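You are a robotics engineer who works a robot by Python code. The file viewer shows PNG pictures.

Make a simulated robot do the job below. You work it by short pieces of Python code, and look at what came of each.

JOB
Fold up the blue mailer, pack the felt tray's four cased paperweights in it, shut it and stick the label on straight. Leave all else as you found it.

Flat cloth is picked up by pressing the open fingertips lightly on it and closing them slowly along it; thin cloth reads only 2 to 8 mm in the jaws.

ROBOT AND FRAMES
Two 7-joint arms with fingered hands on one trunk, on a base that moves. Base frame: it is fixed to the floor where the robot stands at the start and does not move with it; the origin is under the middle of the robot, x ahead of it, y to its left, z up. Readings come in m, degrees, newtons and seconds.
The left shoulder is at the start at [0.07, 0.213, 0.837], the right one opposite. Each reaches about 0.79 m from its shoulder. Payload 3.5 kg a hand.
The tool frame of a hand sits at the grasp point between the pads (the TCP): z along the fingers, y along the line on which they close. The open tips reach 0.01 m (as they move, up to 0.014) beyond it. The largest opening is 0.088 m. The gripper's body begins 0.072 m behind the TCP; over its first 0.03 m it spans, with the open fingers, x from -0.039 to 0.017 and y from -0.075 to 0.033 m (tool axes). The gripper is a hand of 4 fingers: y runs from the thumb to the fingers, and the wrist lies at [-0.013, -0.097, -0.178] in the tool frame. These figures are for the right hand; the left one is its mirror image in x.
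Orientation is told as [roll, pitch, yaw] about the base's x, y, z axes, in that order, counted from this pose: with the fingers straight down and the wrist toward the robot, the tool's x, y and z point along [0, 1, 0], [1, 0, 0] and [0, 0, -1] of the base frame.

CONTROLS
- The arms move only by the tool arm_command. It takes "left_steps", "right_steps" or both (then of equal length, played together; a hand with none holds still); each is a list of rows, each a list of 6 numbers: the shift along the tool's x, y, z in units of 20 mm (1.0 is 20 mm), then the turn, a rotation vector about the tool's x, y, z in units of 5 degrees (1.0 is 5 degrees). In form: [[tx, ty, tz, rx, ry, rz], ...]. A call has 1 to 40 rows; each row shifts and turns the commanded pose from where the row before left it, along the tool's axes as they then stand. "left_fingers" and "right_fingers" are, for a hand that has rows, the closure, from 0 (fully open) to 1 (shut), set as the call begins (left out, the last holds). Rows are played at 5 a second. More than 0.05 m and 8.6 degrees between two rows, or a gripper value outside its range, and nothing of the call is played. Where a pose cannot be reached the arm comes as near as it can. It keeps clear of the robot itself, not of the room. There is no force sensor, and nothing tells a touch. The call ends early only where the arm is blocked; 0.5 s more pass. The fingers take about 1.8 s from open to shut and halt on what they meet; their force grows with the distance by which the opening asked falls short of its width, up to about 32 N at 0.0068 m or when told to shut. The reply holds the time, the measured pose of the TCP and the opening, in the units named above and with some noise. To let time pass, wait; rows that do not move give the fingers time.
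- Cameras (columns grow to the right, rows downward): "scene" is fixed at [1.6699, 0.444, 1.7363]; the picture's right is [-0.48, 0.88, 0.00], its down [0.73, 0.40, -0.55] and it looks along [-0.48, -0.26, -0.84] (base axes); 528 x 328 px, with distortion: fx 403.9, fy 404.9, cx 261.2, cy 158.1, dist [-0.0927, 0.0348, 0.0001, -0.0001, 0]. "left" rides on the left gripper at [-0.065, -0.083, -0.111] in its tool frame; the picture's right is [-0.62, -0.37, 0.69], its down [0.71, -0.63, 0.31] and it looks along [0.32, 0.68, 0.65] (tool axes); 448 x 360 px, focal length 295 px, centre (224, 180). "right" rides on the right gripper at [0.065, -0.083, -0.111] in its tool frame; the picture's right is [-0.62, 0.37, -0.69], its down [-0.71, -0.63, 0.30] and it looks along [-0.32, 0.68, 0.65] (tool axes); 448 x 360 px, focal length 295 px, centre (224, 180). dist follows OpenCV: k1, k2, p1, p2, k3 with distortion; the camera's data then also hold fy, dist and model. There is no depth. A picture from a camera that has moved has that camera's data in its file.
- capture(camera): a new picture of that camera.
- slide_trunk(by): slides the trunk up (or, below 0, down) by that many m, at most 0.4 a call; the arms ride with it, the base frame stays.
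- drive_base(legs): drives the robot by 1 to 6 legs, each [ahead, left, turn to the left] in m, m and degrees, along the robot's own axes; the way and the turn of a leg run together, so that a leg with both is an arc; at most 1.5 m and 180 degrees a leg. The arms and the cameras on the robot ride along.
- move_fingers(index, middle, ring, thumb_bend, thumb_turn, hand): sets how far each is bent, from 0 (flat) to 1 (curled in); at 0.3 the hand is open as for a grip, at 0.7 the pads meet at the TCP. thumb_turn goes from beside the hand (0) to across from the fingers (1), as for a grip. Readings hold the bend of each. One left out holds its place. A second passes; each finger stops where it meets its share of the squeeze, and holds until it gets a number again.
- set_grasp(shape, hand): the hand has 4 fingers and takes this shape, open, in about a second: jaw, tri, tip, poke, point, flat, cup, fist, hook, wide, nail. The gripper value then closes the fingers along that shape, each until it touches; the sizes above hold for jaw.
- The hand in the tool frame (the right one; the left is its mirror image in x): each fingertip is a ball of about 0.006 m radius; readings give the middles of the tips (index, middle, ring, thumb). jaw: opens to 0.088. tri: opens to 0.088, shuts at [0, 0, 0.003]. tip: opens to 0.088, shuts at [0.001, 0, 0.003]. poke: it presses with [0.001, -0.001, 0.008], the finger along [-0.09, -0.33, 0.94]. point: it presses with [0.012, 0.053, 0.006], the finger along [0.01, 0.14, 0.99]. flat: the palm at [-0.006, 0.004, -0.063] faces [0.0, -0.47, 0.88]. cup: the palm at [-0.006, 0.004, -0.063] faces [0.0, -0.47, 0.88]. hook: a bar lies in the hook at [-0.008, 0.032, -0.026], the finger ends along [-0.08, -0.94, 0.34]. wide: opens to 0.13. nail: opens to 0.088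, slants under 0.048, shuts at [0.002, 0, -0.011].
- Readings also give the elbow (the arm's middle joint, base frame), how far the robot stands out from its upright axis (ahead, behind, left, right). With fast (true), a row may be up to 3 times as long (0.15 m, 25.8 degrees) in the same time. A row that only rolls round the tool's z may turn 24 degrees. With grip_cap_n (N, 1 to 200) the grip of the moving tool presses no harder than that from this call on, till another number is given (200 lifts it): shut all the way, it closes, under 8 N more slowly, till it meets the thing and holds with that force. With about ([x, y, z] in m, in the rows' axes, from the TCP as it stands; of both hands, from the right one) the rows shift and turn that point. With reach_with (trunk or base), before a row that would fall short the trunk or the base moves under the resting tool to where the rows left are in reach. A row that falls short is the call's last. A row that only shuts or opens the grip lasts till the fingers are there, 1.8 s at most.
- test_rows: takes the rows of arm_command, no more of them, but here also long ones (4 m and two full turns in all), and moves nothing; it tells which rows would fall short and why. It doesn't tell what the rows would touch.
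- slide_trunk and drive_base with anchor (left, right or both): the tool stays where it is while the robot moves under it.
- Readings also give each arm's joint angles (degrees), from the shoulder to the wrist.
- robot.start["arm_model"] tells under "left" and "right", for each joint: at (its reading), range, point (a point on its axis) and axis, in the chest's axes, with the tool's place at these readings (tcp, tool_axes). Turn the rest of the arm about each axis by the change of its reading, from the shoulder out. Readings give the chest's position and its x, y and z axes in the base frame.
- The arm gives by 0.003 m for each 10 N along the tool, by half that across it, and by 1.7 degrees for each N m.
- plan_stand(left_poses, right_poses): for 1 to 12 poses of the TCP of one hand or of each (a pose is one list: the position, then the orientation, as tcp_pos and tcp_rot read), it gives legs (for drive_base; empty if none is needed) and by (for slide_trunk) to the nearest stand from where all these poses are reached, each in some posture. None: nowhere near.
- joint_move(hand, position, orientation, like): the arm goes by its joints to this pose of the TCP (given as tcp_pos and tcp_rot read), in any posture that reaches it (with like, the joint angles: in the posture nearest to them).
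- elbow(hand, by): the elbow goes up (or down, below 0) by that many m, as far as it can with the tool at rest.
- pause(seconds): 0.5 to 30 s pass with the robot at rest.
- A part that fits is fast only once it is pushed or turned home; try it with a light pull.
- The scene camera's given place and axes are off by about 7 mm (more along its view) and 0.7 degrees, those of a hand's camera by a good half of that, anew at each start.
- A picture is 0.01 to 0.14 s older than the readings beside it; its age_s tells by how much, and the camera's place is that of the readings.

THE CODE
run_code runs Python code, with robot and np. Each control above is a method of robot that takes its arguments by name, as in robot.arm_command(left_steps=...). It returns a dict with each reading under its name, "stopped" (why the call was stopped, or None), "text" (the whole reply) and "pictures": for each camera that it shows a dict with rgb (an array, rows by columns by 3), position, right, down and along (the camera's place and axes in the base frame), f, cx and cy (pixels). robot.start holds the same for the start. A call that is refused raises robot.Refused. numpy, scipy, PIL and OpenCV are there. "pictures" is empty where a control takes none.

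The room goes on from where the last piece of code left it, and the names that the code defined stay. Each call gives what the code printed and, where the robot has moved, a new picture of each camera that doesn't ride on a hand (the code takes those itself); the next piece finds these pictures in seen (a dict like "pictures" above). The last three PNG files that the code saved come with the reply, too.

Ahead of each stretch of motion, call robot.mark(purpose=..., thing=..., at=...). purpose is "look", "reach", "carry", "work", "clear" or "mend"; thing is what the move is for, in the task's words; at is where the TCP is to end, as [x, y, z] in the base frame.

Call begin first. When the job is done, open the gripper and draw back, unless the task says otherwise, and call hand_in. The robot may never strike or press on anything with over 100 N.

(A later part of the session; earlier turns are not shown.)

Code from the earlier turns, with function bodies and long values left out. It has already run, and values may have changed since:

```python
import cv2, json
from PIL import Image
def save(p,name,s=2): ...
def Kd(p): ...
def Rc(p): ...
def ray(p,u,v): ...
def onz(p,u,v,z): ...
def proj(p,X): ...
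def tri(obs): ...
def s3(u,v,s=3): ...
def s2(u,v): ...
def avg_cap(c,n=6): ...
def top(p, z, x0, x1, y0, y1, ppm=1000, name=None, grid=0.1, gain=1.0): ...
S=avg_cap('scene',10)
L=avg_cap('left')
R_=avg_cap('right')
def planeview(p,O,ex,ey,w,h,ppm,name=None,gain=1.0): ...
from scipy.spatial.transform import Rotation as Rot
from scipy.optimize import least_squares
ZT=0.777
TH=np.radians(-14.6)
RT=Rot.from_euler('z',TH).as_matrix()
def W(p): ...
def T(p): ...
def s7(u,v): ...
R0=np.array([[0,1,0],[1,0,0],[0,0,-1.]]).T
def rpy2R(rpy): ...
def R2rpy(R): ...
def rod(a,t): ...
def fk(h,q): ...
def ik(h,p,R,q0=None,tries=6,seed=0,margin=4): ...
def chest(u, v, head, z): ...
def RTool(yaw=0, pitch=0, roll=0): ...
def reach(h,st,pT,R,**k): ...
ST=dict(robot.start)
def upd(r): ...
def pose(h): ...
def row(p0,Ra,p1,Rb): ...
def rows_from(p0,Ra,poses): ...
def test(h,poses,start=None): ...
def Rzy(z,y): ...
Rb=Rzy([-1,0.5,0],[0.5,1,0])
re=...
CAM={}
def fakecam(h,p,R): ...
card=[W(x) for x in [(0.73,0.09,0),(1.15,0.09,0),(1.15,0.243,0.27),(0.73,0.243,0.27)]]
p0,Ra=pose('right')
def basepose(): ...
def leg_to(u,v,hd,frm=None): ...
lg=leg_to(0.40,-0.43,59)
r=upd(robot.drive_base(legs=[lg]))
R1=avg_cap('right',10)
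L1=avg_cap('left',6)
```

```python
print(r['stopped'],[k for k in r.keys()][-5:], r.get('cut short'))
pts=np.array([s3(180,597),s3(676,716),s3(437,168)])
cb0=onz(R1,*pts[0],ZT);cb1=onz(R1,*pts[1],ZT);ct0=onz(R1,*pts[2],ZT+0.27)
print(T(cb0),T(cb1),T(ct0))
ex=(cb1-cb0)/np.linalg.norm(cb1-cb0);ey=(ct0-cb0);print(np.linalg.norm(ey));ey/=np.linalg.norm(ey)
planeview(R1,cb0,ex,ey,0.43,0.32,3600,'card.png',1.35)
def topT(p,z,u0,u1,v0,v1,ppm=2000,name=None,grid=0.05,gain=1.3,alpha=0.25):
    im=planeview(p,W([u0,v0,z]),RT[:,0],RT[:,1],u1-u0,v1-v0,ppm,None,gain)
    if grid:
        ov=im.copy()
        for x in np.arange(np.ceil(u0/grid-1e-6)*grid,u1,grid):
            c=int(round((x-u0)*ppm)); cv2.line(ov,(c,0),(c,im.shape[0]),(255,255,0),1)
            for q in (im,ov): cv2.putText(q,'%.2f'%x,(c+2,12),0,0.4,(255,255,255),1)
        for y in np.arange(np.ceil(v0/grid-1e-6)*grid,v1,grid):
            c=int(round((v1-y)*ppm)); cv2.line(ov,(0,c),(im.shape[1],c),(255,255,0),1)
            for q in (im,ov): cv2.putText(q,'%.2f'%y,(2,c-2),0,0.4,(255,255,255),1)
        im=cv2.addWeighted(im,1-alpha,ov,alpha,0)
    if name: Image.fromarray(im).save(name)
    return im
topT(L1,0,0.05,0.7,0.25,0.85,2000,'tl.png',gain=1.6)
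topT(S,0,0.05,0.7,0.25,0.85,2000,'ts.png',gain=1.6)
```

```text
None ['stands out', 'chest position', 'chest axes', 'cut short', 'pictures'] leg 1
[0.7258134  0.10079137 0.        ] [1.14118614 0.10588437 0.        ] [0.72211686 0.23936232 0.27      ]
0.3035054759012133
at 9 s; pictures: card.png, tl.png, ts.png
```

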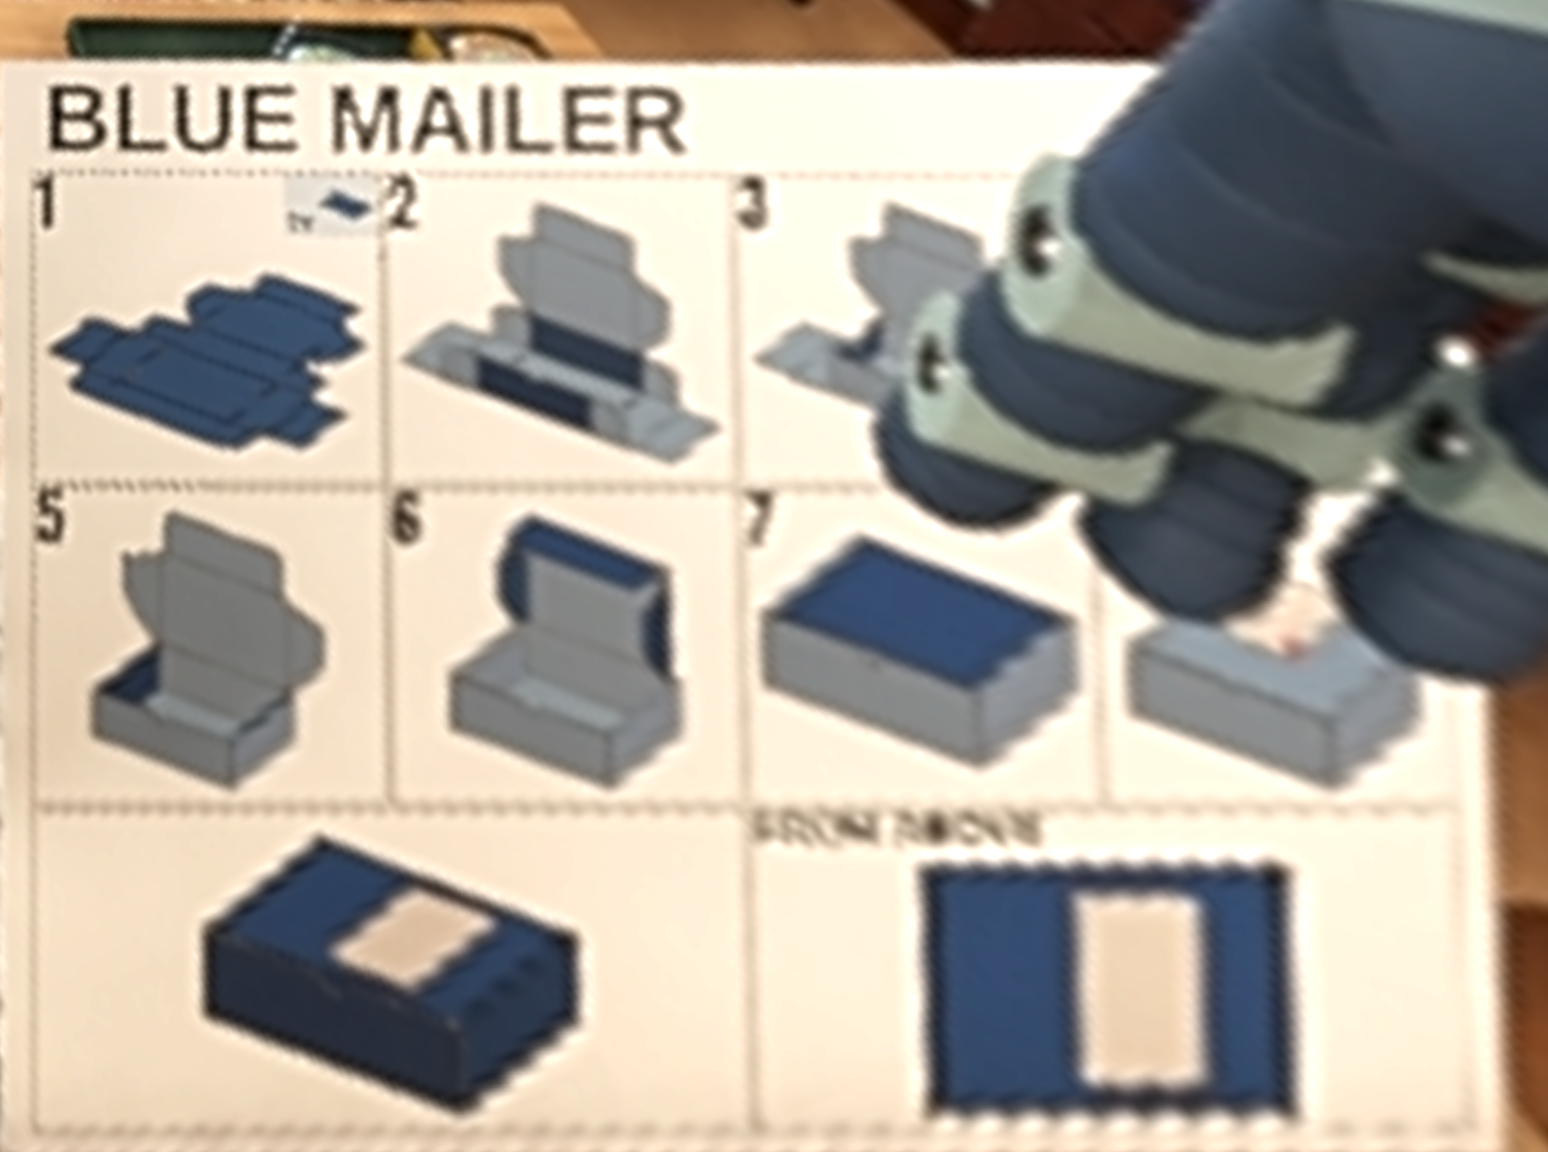

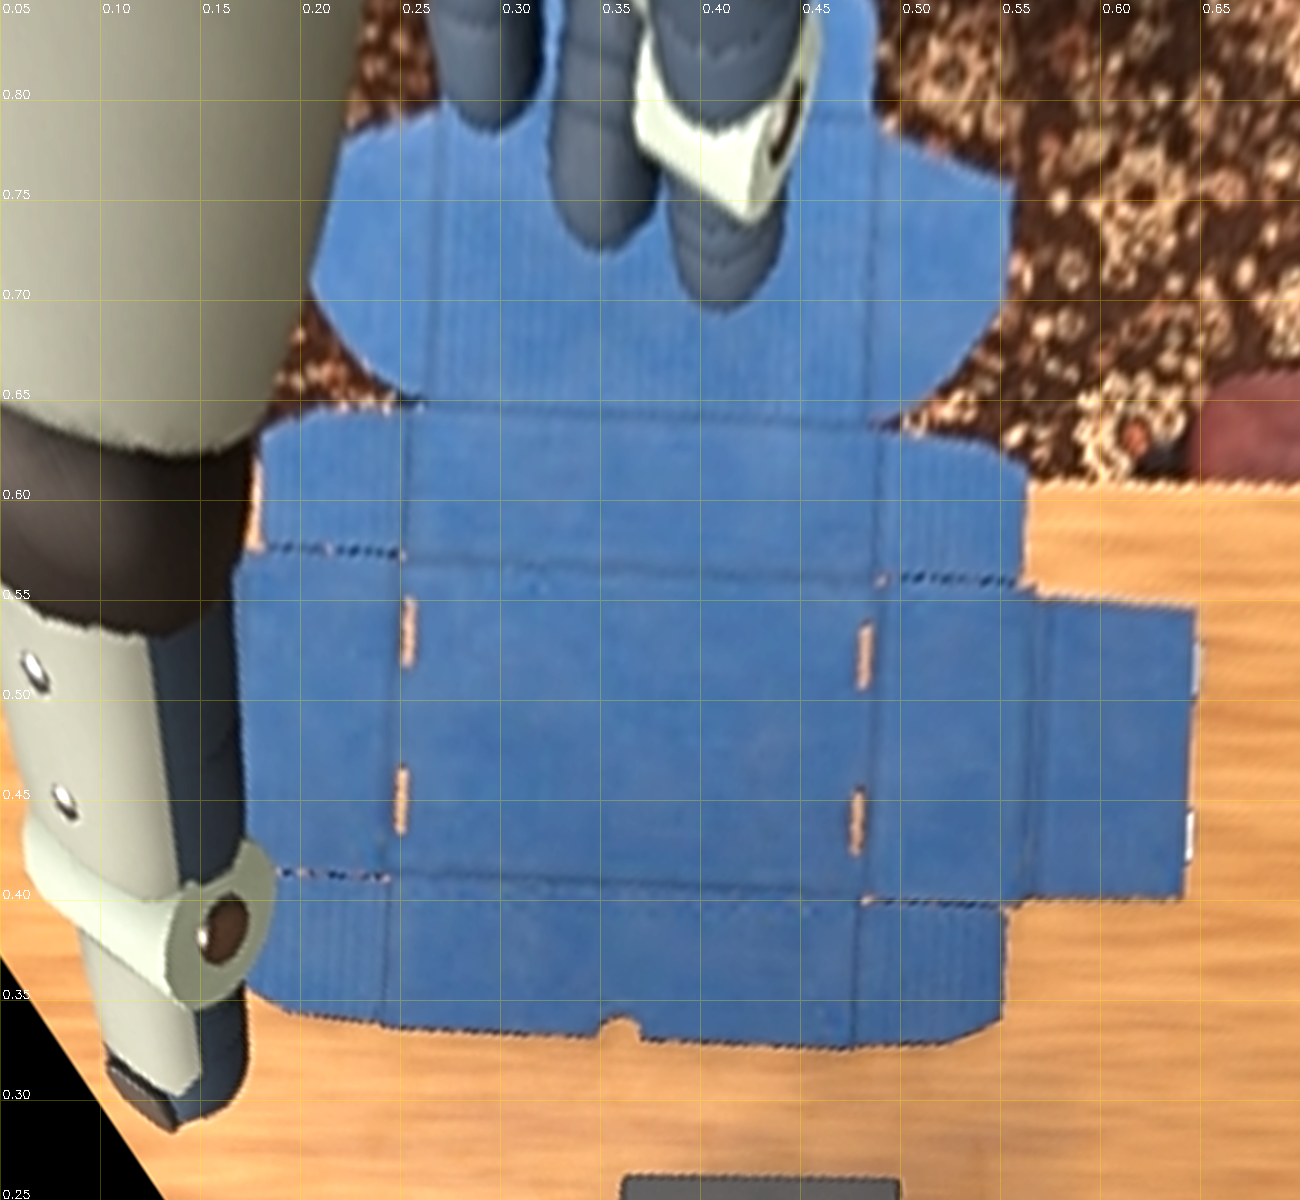

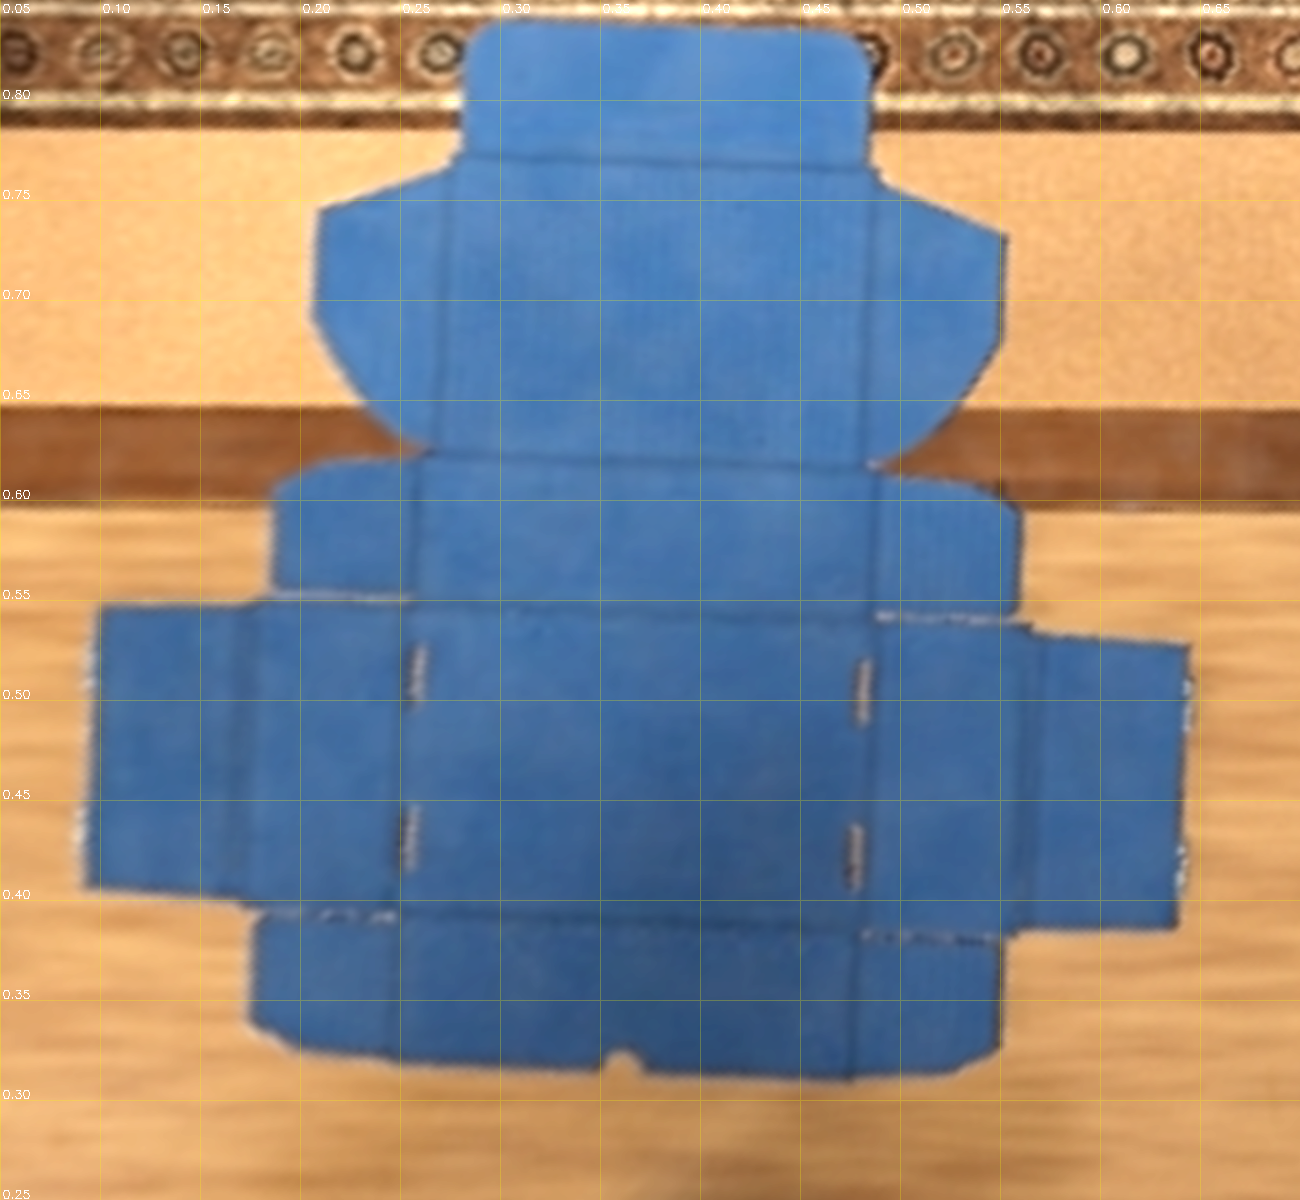

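```python
VIEWS=[('scene',S,None),('left',L,(np.array(robot.start['left_tcp_pos']),rpy2R(robot.start['left_tcp_rot']))),('right',R_,(np.array(robot.start['right_tcp_pos']),rpy2R(robot.start['right_tcp_rot']))),('left',L1,pose('left')),('right',R1,pose('right'))]
l1=leg_to(0.39,-0.24,87.7); l2=leg_to(0.392,-0.025,87.7,frm=(0.39,-0.24,87.7))
print(l1,l2)
r=upd(robot.drive_base(legs=[l1,l2])); print(r['stopped'],r.get('cut short'),ST['time_s'],basepose(),ST['chest position'])
R2=avg_cap('right',8);L2=avg_cap('left',8);S2=avg_cap('scene',8)
VIEWS+=[('left',L2,pose('left')),('right',R2,pose('right'))]
save(R2,'right.png',2);save(L2,'left.png',2)
```

```text
[0.17057351484154495, 0.06251033252184886, 27.400000000000002] [0.214907058534671, 0.006629946604271449, 0.0]
None None 12.3 [ 3.95377163e-01 -2.22562034e-02  8.78000000e+01] [0.8168, -0.188, 1.0864]
at 12 s; pictures: scene, right.png, left.png
```

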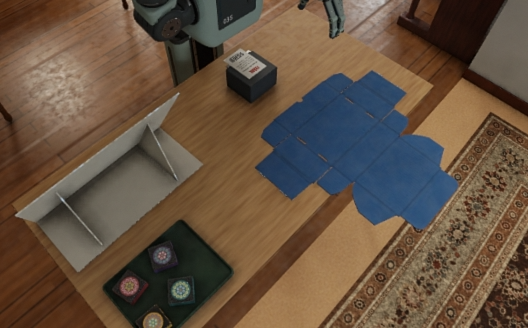

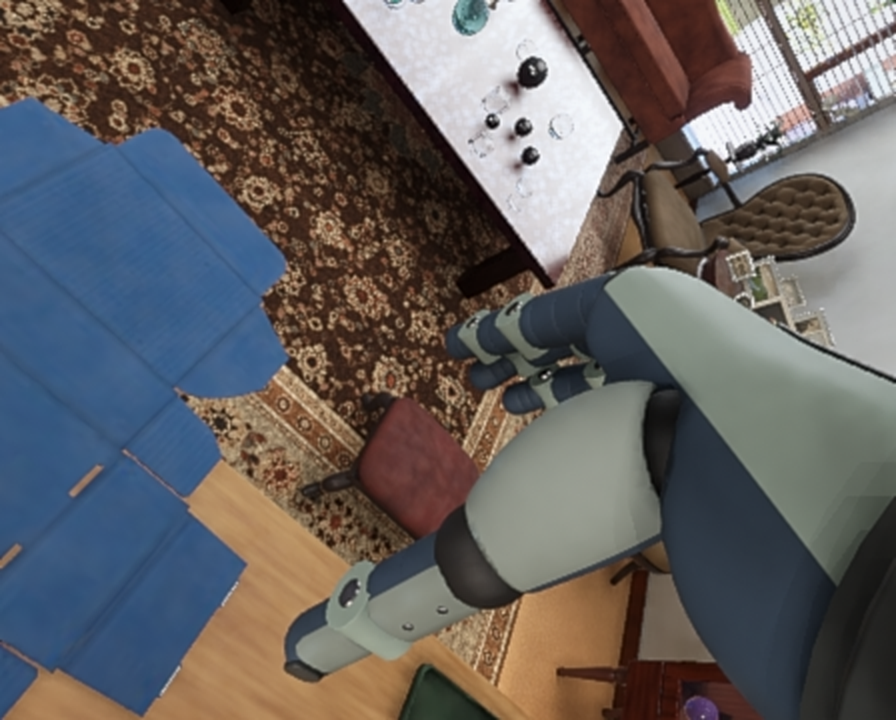

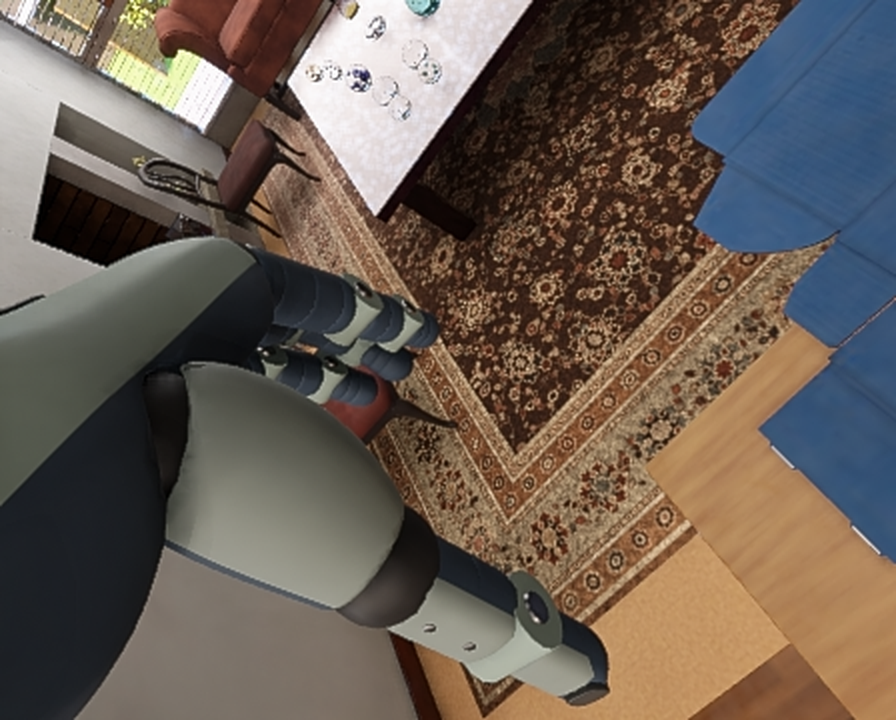

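```python
def feat(p):
    a=p['rgb'].astype(np.float32)+8
    f=np.clip((np.log(a[...,2]/a[...,0])+0.5)*160,0,255).astype(np.uint8)
    q=dict(p);q['rgb']=np.dstack([f]*3);return q
KP={'s1':(0.2505,0.416),'s2':(0.2545,0.512),'s3':(0.478,0.4215),'s4':(0.481,0.504),'inL1':(0.0924,0.4057),'inL2':(0.0996,0.5471),'inR1':(0.6385,0.3853),'inR2':(0.6446,0.528),
'wingL':(0.2104,0.7452),'wingR':(0.5524,0.7329),'notch':(0.361,0.320),'earFL':(0.175,0.335),'earFR':(0.5485,0.3253),'gFL':(0.175,0.395),'gFR':(0.553,0.382),'gBL':(0.183,0.552),'gBR':(0.56,0.540),
'tuckL':(0.289,0.834),'tuckR':(0.481,0.829),'nL':(0.279,0.772),'nR':(0.486,0.765),'hL':(0.255,0.624),'hR':(0.49,0.617)}
KP['s1']=(0.2545,0.431);KP['s2']=(0.258,0.511)
Sf=feat(S);ppm=2000
OBS=[]
def hmask(p):
    m=np.zeros((360,448),np.uint8)
    poly=np.array([(0,305),(215,228),(360,268),(445,315),(445,350),(385,415),(440,530),(545,570),(615,650),(610,710),(560,705),(170,560),(140,720),(0,720)])/2
    return poly
for vi,(cam,p,hp) in enumerate(VIEWS):
    if cam=='scene':
        for k,(u,v) in KP.items(): OBS.append((vi,k,proj(p,W([u,v,0]))[0]))
        continue
    pf=feat(p); poly=hmask(p)
    if cam=='right': poly=np.array([(448-x,y+ (12 if y<180 else -5)) for x,y in poly])
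    for k,(u,v) in KP.items():
        uv=proj(p,W([u,v+0.012,0]))[0]
        if not(10<uv[0]<438 and 10<uv[1]<350) or cv2.pointPolygonTest(poly.astype(np.float32),tuple(map(float,uv)),True)>-12: continue
        hw=0.022
        t=topT(Sf,0,u-hw,u+hw,v-hw,v+hw,ppm,None,0,1)[...,0]
        im=topT(pf,0,u-0.06,u+0.06,v-0.06,v+0.06,ppm,None,0,1)[...,0]
        im=cv2.GaussianBlur(im,(0,0),2)
        m=cv2.matchTemplate(im,t,cv2.TM_CCOEFF_NORMED);_,mx,_,loc=cv2.minMaxLoc(m)
        du=loc[0]/ppm+hw-0.06;dv=-(loc[1]/ppm+hw-0.06)
        print(vi,cam,k,round(mx,2),round(du,4),round(dv,4))
        if mx>0.7: OBS.append((vi,k,proj(p,W([u+du,v+dv,0]))[0]))
```

```text
1 left s1 0.97 0.0115 0.0095
1 left s2 0.97 0.012 0.012
1 left s4 0.68 0.025 0.008
1 left inL1 0.98 0.0035 0.009
1 left inR2 0.98 0.0305 0.0105
1 left wingR 0.94 0.038 0.0285
1 left earFL 0.98 0.007 0.007
1 left gFL 0.98 0.007 0.0085
1 left gBR 0.99 0.026 0.0095
1 left hR 0.99 0.0245 0.0145
3 left s1 0.96 -0.004 0.02
3 left s2 0.96 -0.0045 0.022
3 left s3 0.98 0.001 0.017
3 left s4 0.99 0.001 0.0185
3 left inR1 1.0 0.004 0.0165
3 left inR2 1.0 0.004 0.018
3 left wingR 0.99 0.007 0.0275
3 left notch 0.99 -0.0015 0.017
3 left earFR 1.0 0.0025 0.016
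3 left gFR 0.99 0.0025 0.0165
3 left gBR 0.98 0.0025 0.0175
3 left hR 0.98 0.005 0.0225
4 right inR1 1.0 -0.0065 0.0165
5 left inL2 0.99 -0.0065 0.0155
5 left wingL 0.99 -0.005 0.019
5 left gBL 0.99 -0.004 0.014
5 left tuckL 0.99 -0.001 0.0195
5 left nL 0.99 -0.003 0.019
5 left hL 0.99 -0.0025 0.014
6 right s4 0.95 -0.0115 0.014
6 right inR2 1.0 -0.013 0.0135
6 right wingL 0.99 -0.0145 0.0145
6 right wingR 0.99 -0.0125 0.0115
6 right gFR 0.97 -0.01 0.0155
6 right gBR 1.0 -0.0125 0.0135
6 right tuckL 0.99 -0.0135 0.015
6 right tuckR 0.99 -0.016 0.0135
6 right nL 0.99 -0.014 0.015
6 right nR 1.0 -0.0135 0.0125
6 right hR 0.99 -0.013 0.0125
at 12 s; pictures: none, as the robot has not moved
```

```python
MAN={'tNL':[(0,s3(1300,258)),(1,s2(411,505)),(5,s2(648,465))],'tNR':[(0,s3(888,14)),(2,s2(77,577))],'tFR':[(0,s3(37,612)),(2,s2(672,152))],
'lab1':[(0,s3(722,145)),(2,s2(499,171))],'lab2':[(0,s3(670,181)),(2,s2(535,156))],'lab3':[(0,s3(799,199)),(2,s2(431,42)),(3,s2(757,452))],'lab4':[(0,s3(747,237)),(2,s2(476,41)),(3,s2(793,351))],
'cb':[(0,s3(608,492)),(2,s2(503,13)),(3,s2(818,94)),(4,s3(244,342))],'ct':[(0,s3(537,280)),(4,s3(437,168))],'dBL':[(0,s3(831,203)),(3,s2(716,465)),(2,s2(399,15))]}
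OBS2=[(vi,k,np.array(uv)) for k,l in MAN.items() for vi,uv in l]
def gray(p):
    q=dict(p);g=cv2.cvtColor(p['rgb'],cv2.COLOR_RGB2GRAY);q['rgb']=np.dstack([g]*3);return q
def vis(vi,X,mg=14):
    cam,p,_=VIEWS[vi];uv=proj(p,X)[0];H,Wd=p['rgb'].shape[:2]
    if not(mg<uv[0]<Wd-mg and mg<uv[1]<H-mg): return False
    if cam!='scene':
        poly=hmask(p)
        if cam=='right': poly=np.array([(448-x,y+ (12 if y<180 else -5)) for x,y in poly])
        if cv2.pointPolygonTest(poly.astype(np.float32),tuple(map(float,uv)),True)>-mg: return False
    return True
G=[gray(v[1]) for v in VIEWS];n=0
for u in np.arange(-0.8,2.0,0.16):
  for v in np.arange(0.5,2.2,0.16):
    X=W([u,v,-ZT+0.005]);vs=[i for i in range(len(VIEWS)) if vis(i,X)]
    if len(vs)<2: continue
    ref=vs[-1];t=topT(G[ref],-ZT+.005,u-.07,u+.07,v-.07,v+.07,500,None,0,1)[...,0]
    t=cv2.GaussianBlur(t,(0,0),1.5)
    if t.std()<12: continue
    l=[(ref,proj(VIEWS[ref][1],X)[0])]
    for i in vs[:-1]:
        im=cv2.GaussianBlur(topT(G[i],-ZT+.005,u-.15,u+.15,v-.15,v+.15,500,None,0,1)[...,0],(0,0),1.5)
        m=cv2.matchTemplate(im,t,cv2.TM_CCOEFF_NORMED);_,mx,_,loc=cv2.minMaxLoc(m)
        m2=m.copy();cv2.circle(m2,loc,7,-1,-1)
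        if mx>0.78 and m2.max()<mx-0.12:
            l.append((i,proj(VIEWS[i][1],W([u+loc[0]/500-0.08,v-(loc[1]/500-0.08),-ZT+.005]))[0]))
    if len(l)>1:
        n+=1;OBS2+=[(i,'f%d'%n,uv) for i,uv in l]
print(n)
def corr(cam,p,hp,C):
    d=C[cam];q=dict(p);M=Rot.from_rotvec(d[3:]).as_matrix()@Rc(p)
    q['position']=np.array(p['position'])+Rc(p).T@d[:3];q['right'],q['down'],q['along']=M;return q
def BA(obs):
    keys=sorted({k for _,k,_ in obs if sum(1 for o in obs if o[1]==k)>1});obs=[o for o in obs if o[1] in keys]
    X0=np.array([tri([(VIEWS[i][1],*uv) for i,kk,uv in obs if kk==k])[0] for k in keys]);ki={k:i for i,k in enumerate(keys)}
    nv=len(VIEWS)
    byv=[([ki[k] for i,k,_ in obs if i==vi],np.array([uv for i,k,uv in obs if i==vi]),np.array([0.8 if k in MAN else 0.4 for i,k,uv in obs if i==vi])) for vi in range(nv)]
    pl=[ki[k] for k in keys if k in KP and not k.startswith(('wing','tuck','n')) or k=='notch'];tb=[ki[k] for k in keys if k[0]=='t' and k in MAN];fl=[ki[k] for k in keys if k[0]=='f']
    def un(x):
        return {'scene':x[:6],'left':x[6:12],'right':x[12:18]},x[18],x[19:19+3*nv].reshape(-1,3),x[19+3*nv:].reshape(-1,3)
    def res(x):
        C,z,dv,X=un(x);out=[]
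        for vi,(cam,p,hp) in enumerate(VIEWS):
            ii,uv,sg=byv[vi]
            if len(ii):
                q=corr(cam,p,hp,C);q['position']=q['position']+dv[vi]
                e=(proj(q,X[ii])-uv)/sg[:,None];e=e/ (1+(e**2).sum(1,keepdims=True)/9)**0.25
                out.append(e.ravel())
        out+=[x[:3]/0.006,x[3:6]/0.009,x[6:9]/0.003,x[9:12]/0.005,x[12:15]/0.003,x[15:18]/0.005,dv.ravel()/0.0008,(X[pl,2]-z-0.0015)/0.0005,(X[tb,2]-z)/0.001,(X[fl,2]-0.005)/0.006]
        return np.concatenate(out)
    x0=np.r_[np.zeros(18),ZT,np.zeros(3*nv),X0.ravel()]
    s=least_squares(res,x0,x_scale='jac',max_nfev=30);C,z,dv,X=un(s.x)
    cov=np.linalg.inv(s.jac.T@s.jac);print('cost',2*s.cost,len(s.fun)-len(x0),'z',z,np.sqrt(cov[18,18]))
    for c in C: print(c,C[c][:3].round(4),np.degrees(C[c][3:]).round(2))
    print(np.sqrt(np.diag(cov))[:18].round(4))
    return C,z,dict(zip(keys,X))
CAL,zt,XP=BA(OBS+OBS2)
for k in list(KP)+list(MAN):
    if k in XP: print(k,T(XP[k]).round(4))
```

```text
46
cost 77.98743665558656 196 z 0.77893982639066 0.001747425667254534
scene [-0.0006 -0.0039 -0.0002] [ 0.25 -0.69  0.43]
left [0.0015 0.003  0.0055] [ 0.44 -0.11  0.4 ]
right [ 0.0006  0.0009 -0.0073] [ 0.06 -0.37  0.32]
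[0.0026 0.0029 0.0029 0.0019 0.0016 0.0018 0.0016 0.0012 0.0016 0.0014
 0.0012 0.0014 0.0016 0.0015 0.0016 0.0016 0.0012 0.0015]
s1 [0.2472 0.4419 0.0036]
s2 [0.2498 0.5212 0.0036]
s3 [0.4711 0.4322 0.0034]
s4 [0.4733 0.5143 0.0034]
inL1 [0.0849 0.4159 0.0035]
inL2 [0.0898 0.5575 0.0035]
inR1 [0.6319 0.3973 0.0035]
inR2 [0.6367 0.5387 0.0033]
wingL [0.1986 0.7559 0.0032]
wingR [0.5443 0.7432 0.0053]
notch [0.3549 0.3316 0.0034]
earFL [0.1685 0.3466 0.0035]
earFR [0.5427 0.3375 0.0035]
gFL [0.1677 0.4058 0.0035]
gFR [0.547  0.3935 0.0035]
gBL [0.1741 0.5619 0.0035]
gBR [0.552  0.5499 0.0033]
tuckL [0.2784 0.8445 0.0043]
tuckR [0.4693 0.8401 0.0029]
nL [0.2677 0.783  0.0035]
nR [0.4762 0.7753 0.0034]
hL [0.2456 0.6334 0.0034]
hR [0.4817 0.6266 0.0035]
tNL [-0.0063  0.6028  0.0008]
tNR [-0.01    0.0085  0.0018]
tFR [1.1663 0.0049 0.0016]
lab1 [0.3729 0.0874 0.0763]
lab2 [0.4486 0.0872 0.0756]
lab3 [0.3732 0.2013 0.0773]
lab4 [0.4518 0.2014 0.0763]
cb [0.7228 0.2847 0.0031]
ct [0.7241 0.2457 0.2656]
dBL [0.3542 0.2266 0.0746]
at 12 s; pictures: none, as the robot has not moved
```

```python
ZTAB=0.779
BOX=dict(o=W([0.3608,0.4774,ZTAB-ZT]),th=TH+np.radians(-1.96))
def RB(): return rod([0,0,1],BOX['th'])
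def Bw(p): return BOX['o']+np.array(p,float)@RB().T
def Bb(p): return (np.array(p,float)-BOX['o'])@RB()
def cap(c,n=4):
    p=avg_cap(c,n); p['raw']=dict(p); p['cam']=c; return corr(c,p,None,CAL)
def topB(p,z,u0,u1,v0,v1,ppm=2000,name=None,grid=0.02,gain=1.5,alpha=0.2):
    im=planeview(p,Bw([u0,v0,z]),RB()[:,0],RB()[:,1],u1-u0,v1-v0,ppm,None,gain)
    if grid:
        ov=im.copy()
        for x in np.arange(np.ceil(u0/grid-1e-6)*grid,u1,grid):
            c=int(round((x-u0)*ppm)); cv2.line(ov,(c,0),(c,im.shape[0]),(255,255,0),1)
            for q in (im,ov): cv2.putText(q,'%d'%round(x*1000),(c+2,12),0,0.4,(255,255,255),1)
        for y in np.arange(np.ceil(v0/grid-1e-6)*grid,v1,grid):
            c=int(round((v1-y)*ppm)); cv2.line(ov,(0,c),(im.shape[1],c),(255,255,0),1)
            for q in (im,ov): cv2.putText(q,'%d'%round(y*1000),(2,c-2),0,0.4,(255,255,255),1)
        im=cv2.addWeighted(im,1-alpha,ov,alpha,0)
    if name: Image.fromarray(im).save(name)
    return im
topB(corr('left',L1,None,CAL),0.0015,-0.2,0.3,-0.17,0.2,3000,'a.png',grid=0,gain=1.8)
topB(corr('right',R2,None,CAL),0.0015,-0.12,0.3,-0.1,0.39,3000,'b.png',grid=0,gain=1.6)
```

```text
at 12 s; pictures: a.png, b.png
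```

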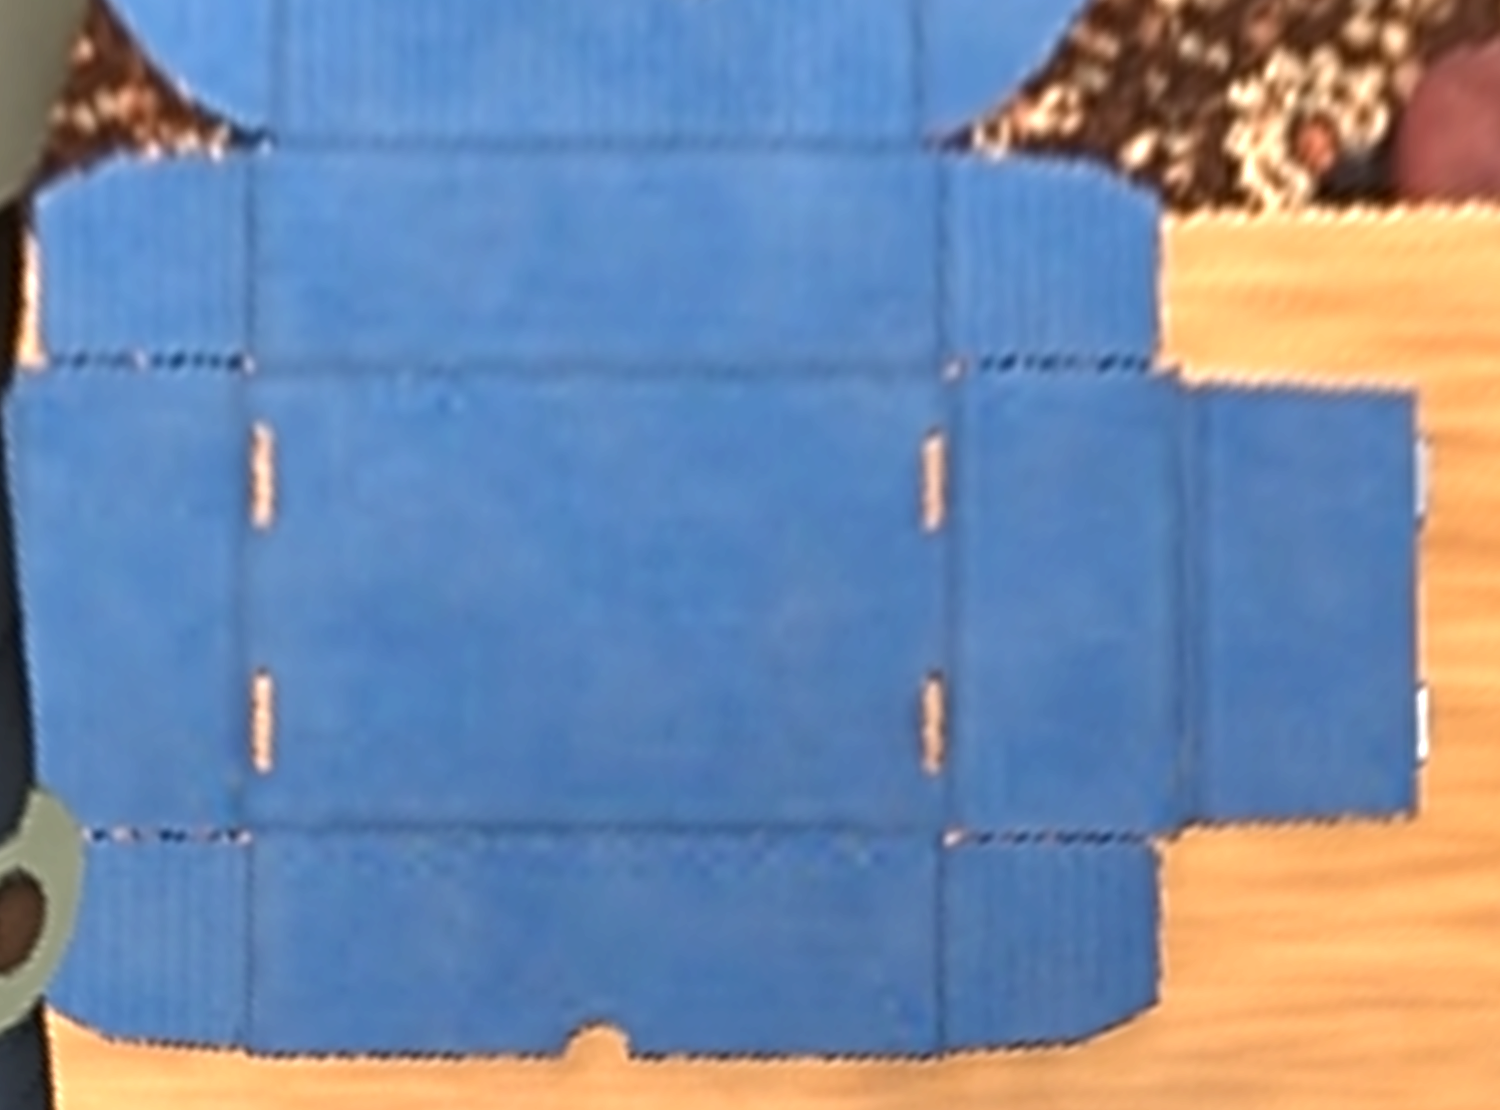

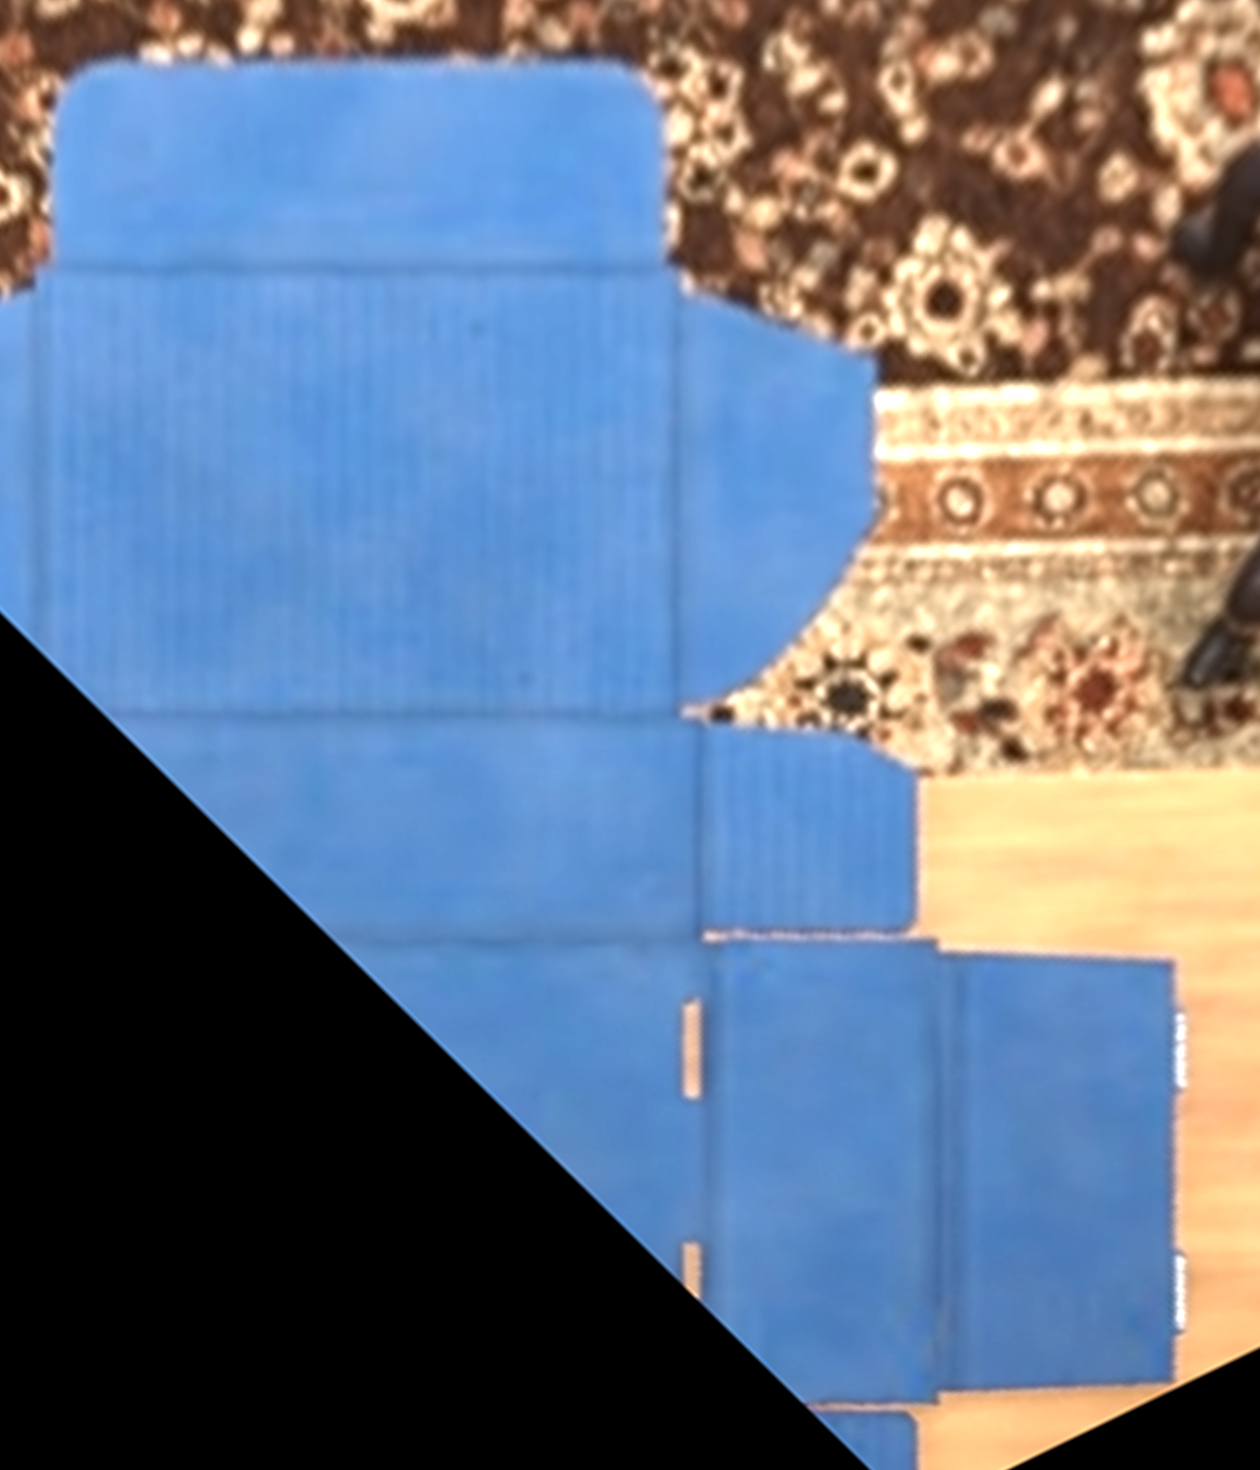

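```python
BOX['o']=Bw([-0.0008,0,0])
TK=0.002
def mir(P): return [(-a,b) for a,b in P]
PAN={}
PAN['base']=(None,None,[(-.1188,-.076),(.1188,-.076),(.1188,.076),(-.1188,.076)])
PAN['F']=('base',((0,-.076),(-1,0)),[(-.1152,-.076),(.1152,-.076),(.1152,-.151),(.011,-.151),(.007,-.143),(0,-.140),(-.007,-.143),(-.011,-.151),(-.1152,-.151)])
PAN['K']=('base',((0,.076),(1,0)),[(-.1152,.076),(.1152,.076),(.1152,.151),(-.1152,.151)])
ear=[(.1152,.0795),(.187,.0795),(.187,.133),(.160,.147),(.1152,.149)]
PAN['lid']=('K',((0,.151),(1,0)),[(-.107,.151),(.107,.151),(.107,.3005),(-.107,.3005)])
PAN['tuck']=('lid',((0,.3005),(1,0)),[(-.102,.3005),(.102,.3005),(.102,.350),(.096,.364),(.082,.3695),(-.082,.3695),(-.096,.364),(-.102,.350)])
for s,n in [(1,'R'),(-1,'L')]:
    f=(lambda P:P) if s>0 else mir
    PAN['eB'+n]=('K',((s*.1152,0),(0,-s)),f(ear)); PAN['eF'+n]=('F',((s*.1152,0),(0,-s)),f([(a,-b) for a,b in ear]))
    PAN['o'+n]=('base',((s*.1188,0),(0,-s)),f([(.1188,-.077),(.1935,-.077),(.1935,.077),(.1188,.077)]))
    PAN['s'+n]=('o'+n,((s*.1935,0),(0,-s)),f([(.1935,-.073),(.2005,-.073),(.2005,.073),(.1935,.073)]))
    PAN['i'+n]=('s'+n,((s*.2005,0),(0,-s)),f([(.2005,-.073),(.2727,-.0705),(.2727,-.055),(.277,-.054),(.277,-.028),(.2727,-.027),(.2727,.027),(.277,.028),(.277,.054),(.2727,.055),(.2727,.0705),(.2005,.073)]))
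    PAN['w'+n]=('lid',((s*.107,0),(0,-s)),f([(.107,.153),(.122,.158),(.137,.168),(.155,.189),(.172,.215),(.172,.271),(.107,.294)]))
ANG={k:0. for k in PAN if k!='base'}
def ptf(k,A):
    par,h,_=PAN[k]
    if par is None: return np.eye(3),np.zeros(3)
    Rp,tp=ptf(par,A);p=np.array([*h[0],TK/2]);Ri=rod([*h[1],0],np.radians(A[k]))
    return Rp@Ri,tp+Rp@(p-Ri@p)
def ppt(k,a,b,A=None,n=0.):
    Rk,tk=ptf(k,A or ANG);return Rk@np.array([a,b,TK/2+n])+tk
def ppoly(k,A):
    Rk,tk=ptf(k,A);return np.array([[a,b,TK/2] for a,b in PAN[k][2]])@Rk.T+tk
def overlay(p,A=None,name=None,s=3,crop=None,gain=1.4,keys=None,pts=None,draw=True):
    A={**ANG,**(A or {})};im=cv2.resize(np.clip(p['rgb']*gain,0,255).astype(np.uint8),None,fx=s,fy=s,interpolation=cv2.INTER_CUBIC)
    for k in ((keys or PAN) if draw else []):
        P3=ppoly(k,A);P3=np.vstack([np.linspace(P3[i],P3[(i+1)%len(P3)],8) for i in range(len(P3))])
        uv=(proj(p,Bw(P3))+.5)*s-.5
        for i in range(len(uv)-1):
            if np.abs(uv[i:i+2]).max()<5000: cv2.line(im,tuple((uv[i]*8).astype(int)),tuple((uv[i+1]*8).astype(int)),(255,255,0),1,cv2.LINE_AA,3)
    for X in (pts if pts is not None else []):
        uv=(proj(p,X)[0]+.5)*s-.5
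        if np.abs(uv).max()<5000: cv2.circle(im,tuple(uv.astype(int)),3,(255,0,0),-1)
    if crop: im=im[crop[1]*s:crop[3]*s,crop[0]*s:crop[2]*s]
    if name: Image.fromarray(im).save(name)
    return im
def RO(yaw=0,pitch=0,roll=0):   # tool axes in the box frame; yaw from +b to the left, pitch tips fingers toward tool +y, roll toward tool +x
    return rod([0,0,1],np.pi/2+np.radians(yaw))@R0@rod([1,0,0],-np.radians(pitch))@rod([0,1,0],np.radians(roll))
def PB(pt,Rb,at=(0,0,0)):  # world pose with tool point `at` on box point pt
    R=RB()@Rb; return Bw(pt)-R@np.array(at,float),R
CMD={h:pose(h) for h in ('left','right')}
from scipy.spatial.transform import Slerp
def interp(p0,Ra,wps,step=0.03,deg=7.5,n=None,at=(0,0,0),ease=False):
    at=np.array(at,float);Ps=[p0+Ra@at]+[p+R@at for p,R in wps];Rs=[Ra]+[R for p,R in wps]
    c=[max(np.linalg.norm(Ps[i+1]-Ps[i])/step,np.degrees(Rot.from_matrix(Rs[i].T@Rs[i+1]).magnitude())/deg,1e-6) for i in range(len(wps))]
    s=np.r_[0,np.cumsum(c)];n=n or max(1,int(np.ceil(s[-1]*(1.2 if ease else 1)-1e-6)));x=np.arange(1,n+1)/n
    if ease: x=x-0.18*np.sin(2*np.pi*x)/(2*np.pi)
    t=np.clip(x*s[-1],0,s[-1]);sl=Slerp(s,Rot.from_matrix(Rs))(t).as_matrix();Ps=np.array(Ps)
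    return [(np.array([np.interp(ti,s,Ps[:,j]) for j in range(3)])-Ri@at,Ri) for ti,Ri in zip(t,sl)]
def path(h,wps,**k): return interp(*CMD[h],wps,**k)
def then(P,wps,**k): return P+interp(*P[-1],wps,**k)
def tst(**kw):
    a={h+'_steps':rows_from(*CMD[h],P) for h,P in kw.items()};n=max(len(v) for v in a.values())
    for k in a: a[k]=a[k]+[[0.]*6]*(n-len(a[k]))
    if n>40:
        for h,P in kw.items():
            P=P+[P[-1]]*(n-len(P));idx=np.unique(np.linspace(0,n-1,40).round().astype(int));a[h+'_steps']=rows_from(*CMD[h],[P[i] for i in idx])
    t=robot.test_rows(**a)['text'];print('\n'.join(l[:420] for l in t.split('\n') if 'fingertips' not in l));return 'fall short' not in t
def tips(h):
    p,R=pose(h);return Bb(p+np.array(ST[h+'_fingertips'])@R.T)
def rep():
    for h in ('left','right'):
        p,R=pose(h);e=Bb(p)-Bb(CMD[h][0]);er=np.degrees(Rot.from_matrix(R@CMD[h][1].T).as_rotvec())@RB()
        print(h,'tcp',Bb(p).round(4),'err mm',(e*1000).round(1),'deg',er.round(1),'gap',ST[h+'_finger_gap'],'bend',ST[h+'_bend'],'\n   tips',(tips(h)*1000).round(1).tolist(),'q',ST[h+'_joint angles'],'elbow',Bb(ST[h+'_elbow']).round(2))
    print('t',ST['time_s'],'chest z',ST['chest position'][2])
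def go(left=None,right=None,lf=None,rf=None,quiet=False,**kw):
    D={h:P for h,P in (('left',left),('right',right)) if P};n=max(len(P) for P in D.values())
    for h in D: D[h]=D[h]+[D[h][-1]]*(n-len(D[h]))
    for i in range(0,n,40):
        a={h+'_steps':rows_from(*CMD[h],P[i:i+40]) for h,P in D.items()}
        if lf is not None: a['left_fingers']=lf
        if rf is not None: a['right_fingers']=rf
        r=upd(robot.arm_command(**a,**kw))
        for h,P in D.items(): CMD[h]=P[i:i+40][-1]
        extra=[l for l in r['text'].split('\n') if not re.match(r'(time_s|left_|right_|trunk travel|robot x|stands out|chest )',l)]
        if r['stopped'] or extra: print('!!',r['stopped'],extra)
        if r['stopped']: break
    if not quiet: rep()
    return r
def mark(purpose,thing,P): robot.mark(purpose=purpose,thing=thing,at=[round(float(x),4) for x in (P[-1][0] if isinstance(P,list) else P)])
print(Bb(CMD['left'][0]),Bb(CMD['right'][0]),Bb(ST['chest position']))
preL=PB([-0.08,-0.145,0.05],RO(-15,15));preR=PB([0.06,0.03,0.05],RO(70))
PL=path('left',[preL],n=16,ease=True);PR=path('right',[preR],n=16,ease=True)
tst(left=PL,right=PR)
overlay(corr('scene',S2,None,CAL),name='a.png',s=5,crop=(230,0,480,240),pts=list(Bw(tips('left'))))
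```

```text
[-0.29716266 -0.05327248  0.4263    ] [ 0.13008453 -0.03441669  0.4479    ] [ 0.05077226 -0.49325397  0.3074    ]
left hand would fall short: row 4, 5, 6, 7, 8, 9, 10, 11, 12, 13, 14, 15, 16 (row 4: the arm would meet the robot's body; short by 0.008 m and 0.0 degrees; the last pose is in reach with the trunk moved by 0.1 m; with reach_with the robot looks for a place from which the rows are in reach)
at 12 s; pictures: scene, a.png
```

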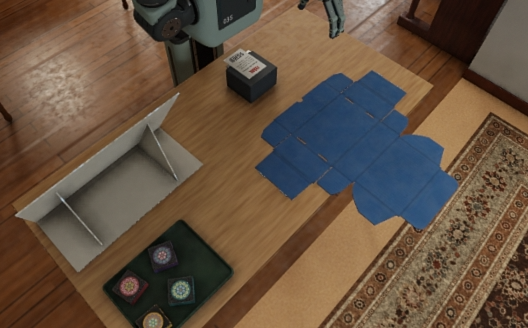

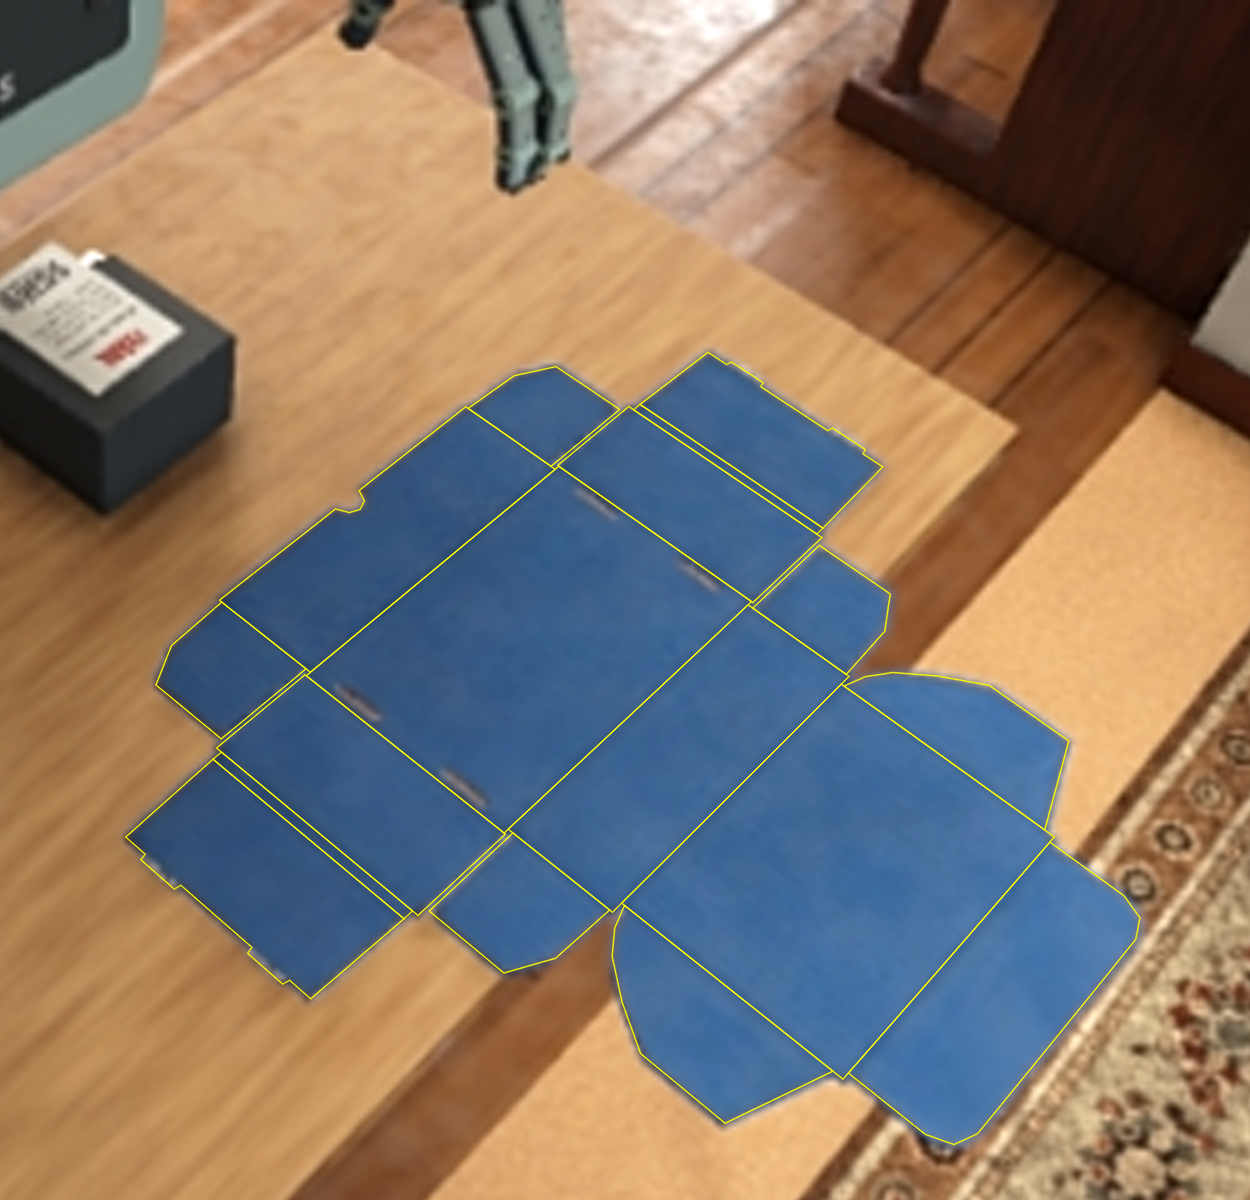

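```python
def sh(P,dz=0,db=0,da=0): return [(p-RB()@np.array([da,db,dz]),R) for p,R in P]
for dz,db in [(0.05,0),(0.08,0),(0.08,-0.03),(0.11,0)]:
    for yaw in [-15,-35]:
        wl=sh([PB([-0.2,-0.1,0.15],RO(yaw,10)),PB([-0.08,-0.145,0.04],RO(yaw,15)),PB([-0.08,-0.145,0.0],RO(yaw,15)),PB([-0.08,-0.05,0.07],RO(yaw,15)),PB([-0.08,0,0.06],RO(yaw,15))],dz,db)
        print(dz,db,yaw,end=' ');tst(left=path('left',wl,n=30))
```

```text
0.05 0 -15 left hand would fall short: row 12, 13, 14, 15, 16, 17, 18, 19, 20, 21, 22 (row 12: joint 4 at its end (1 is at the shoulder); short by 0.008 m and 0.0 degrees; another posture of the arm reaches the last pose; with reach_with the robot looks for a place from which the rows are in reach)
0.05 0 -35 left hand would fall short: row 19 (row 19: joint 4, 5 at its end (1 is at the shoulder); short by 0.024 m and 1.0 degrees; another posture of the arm reaches the last pose; with reach_with the robot looks for a place from which the rows are in reach)
0.08 0 -15 left hand would fall short: row 13, 14, 16, 17, 18, 19, 20, 21, 22 (row 13: joint 4 at its end (1 is at the shoulder); short by 0.022 m and 1.0 degrees; another posture of the arm reaches the last pose; with reach_with the robot looks for a place from which the rows are in reach)
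0.08 0 -35 every row is in reach
0.08 -0.03 -15 every row is in reach
0.08 -0.03 -35 every row is in reach
0.11 0 -15 every row is in reach
0.11 0 -35 every row is in reach
at 12 s; pictures: scene
```

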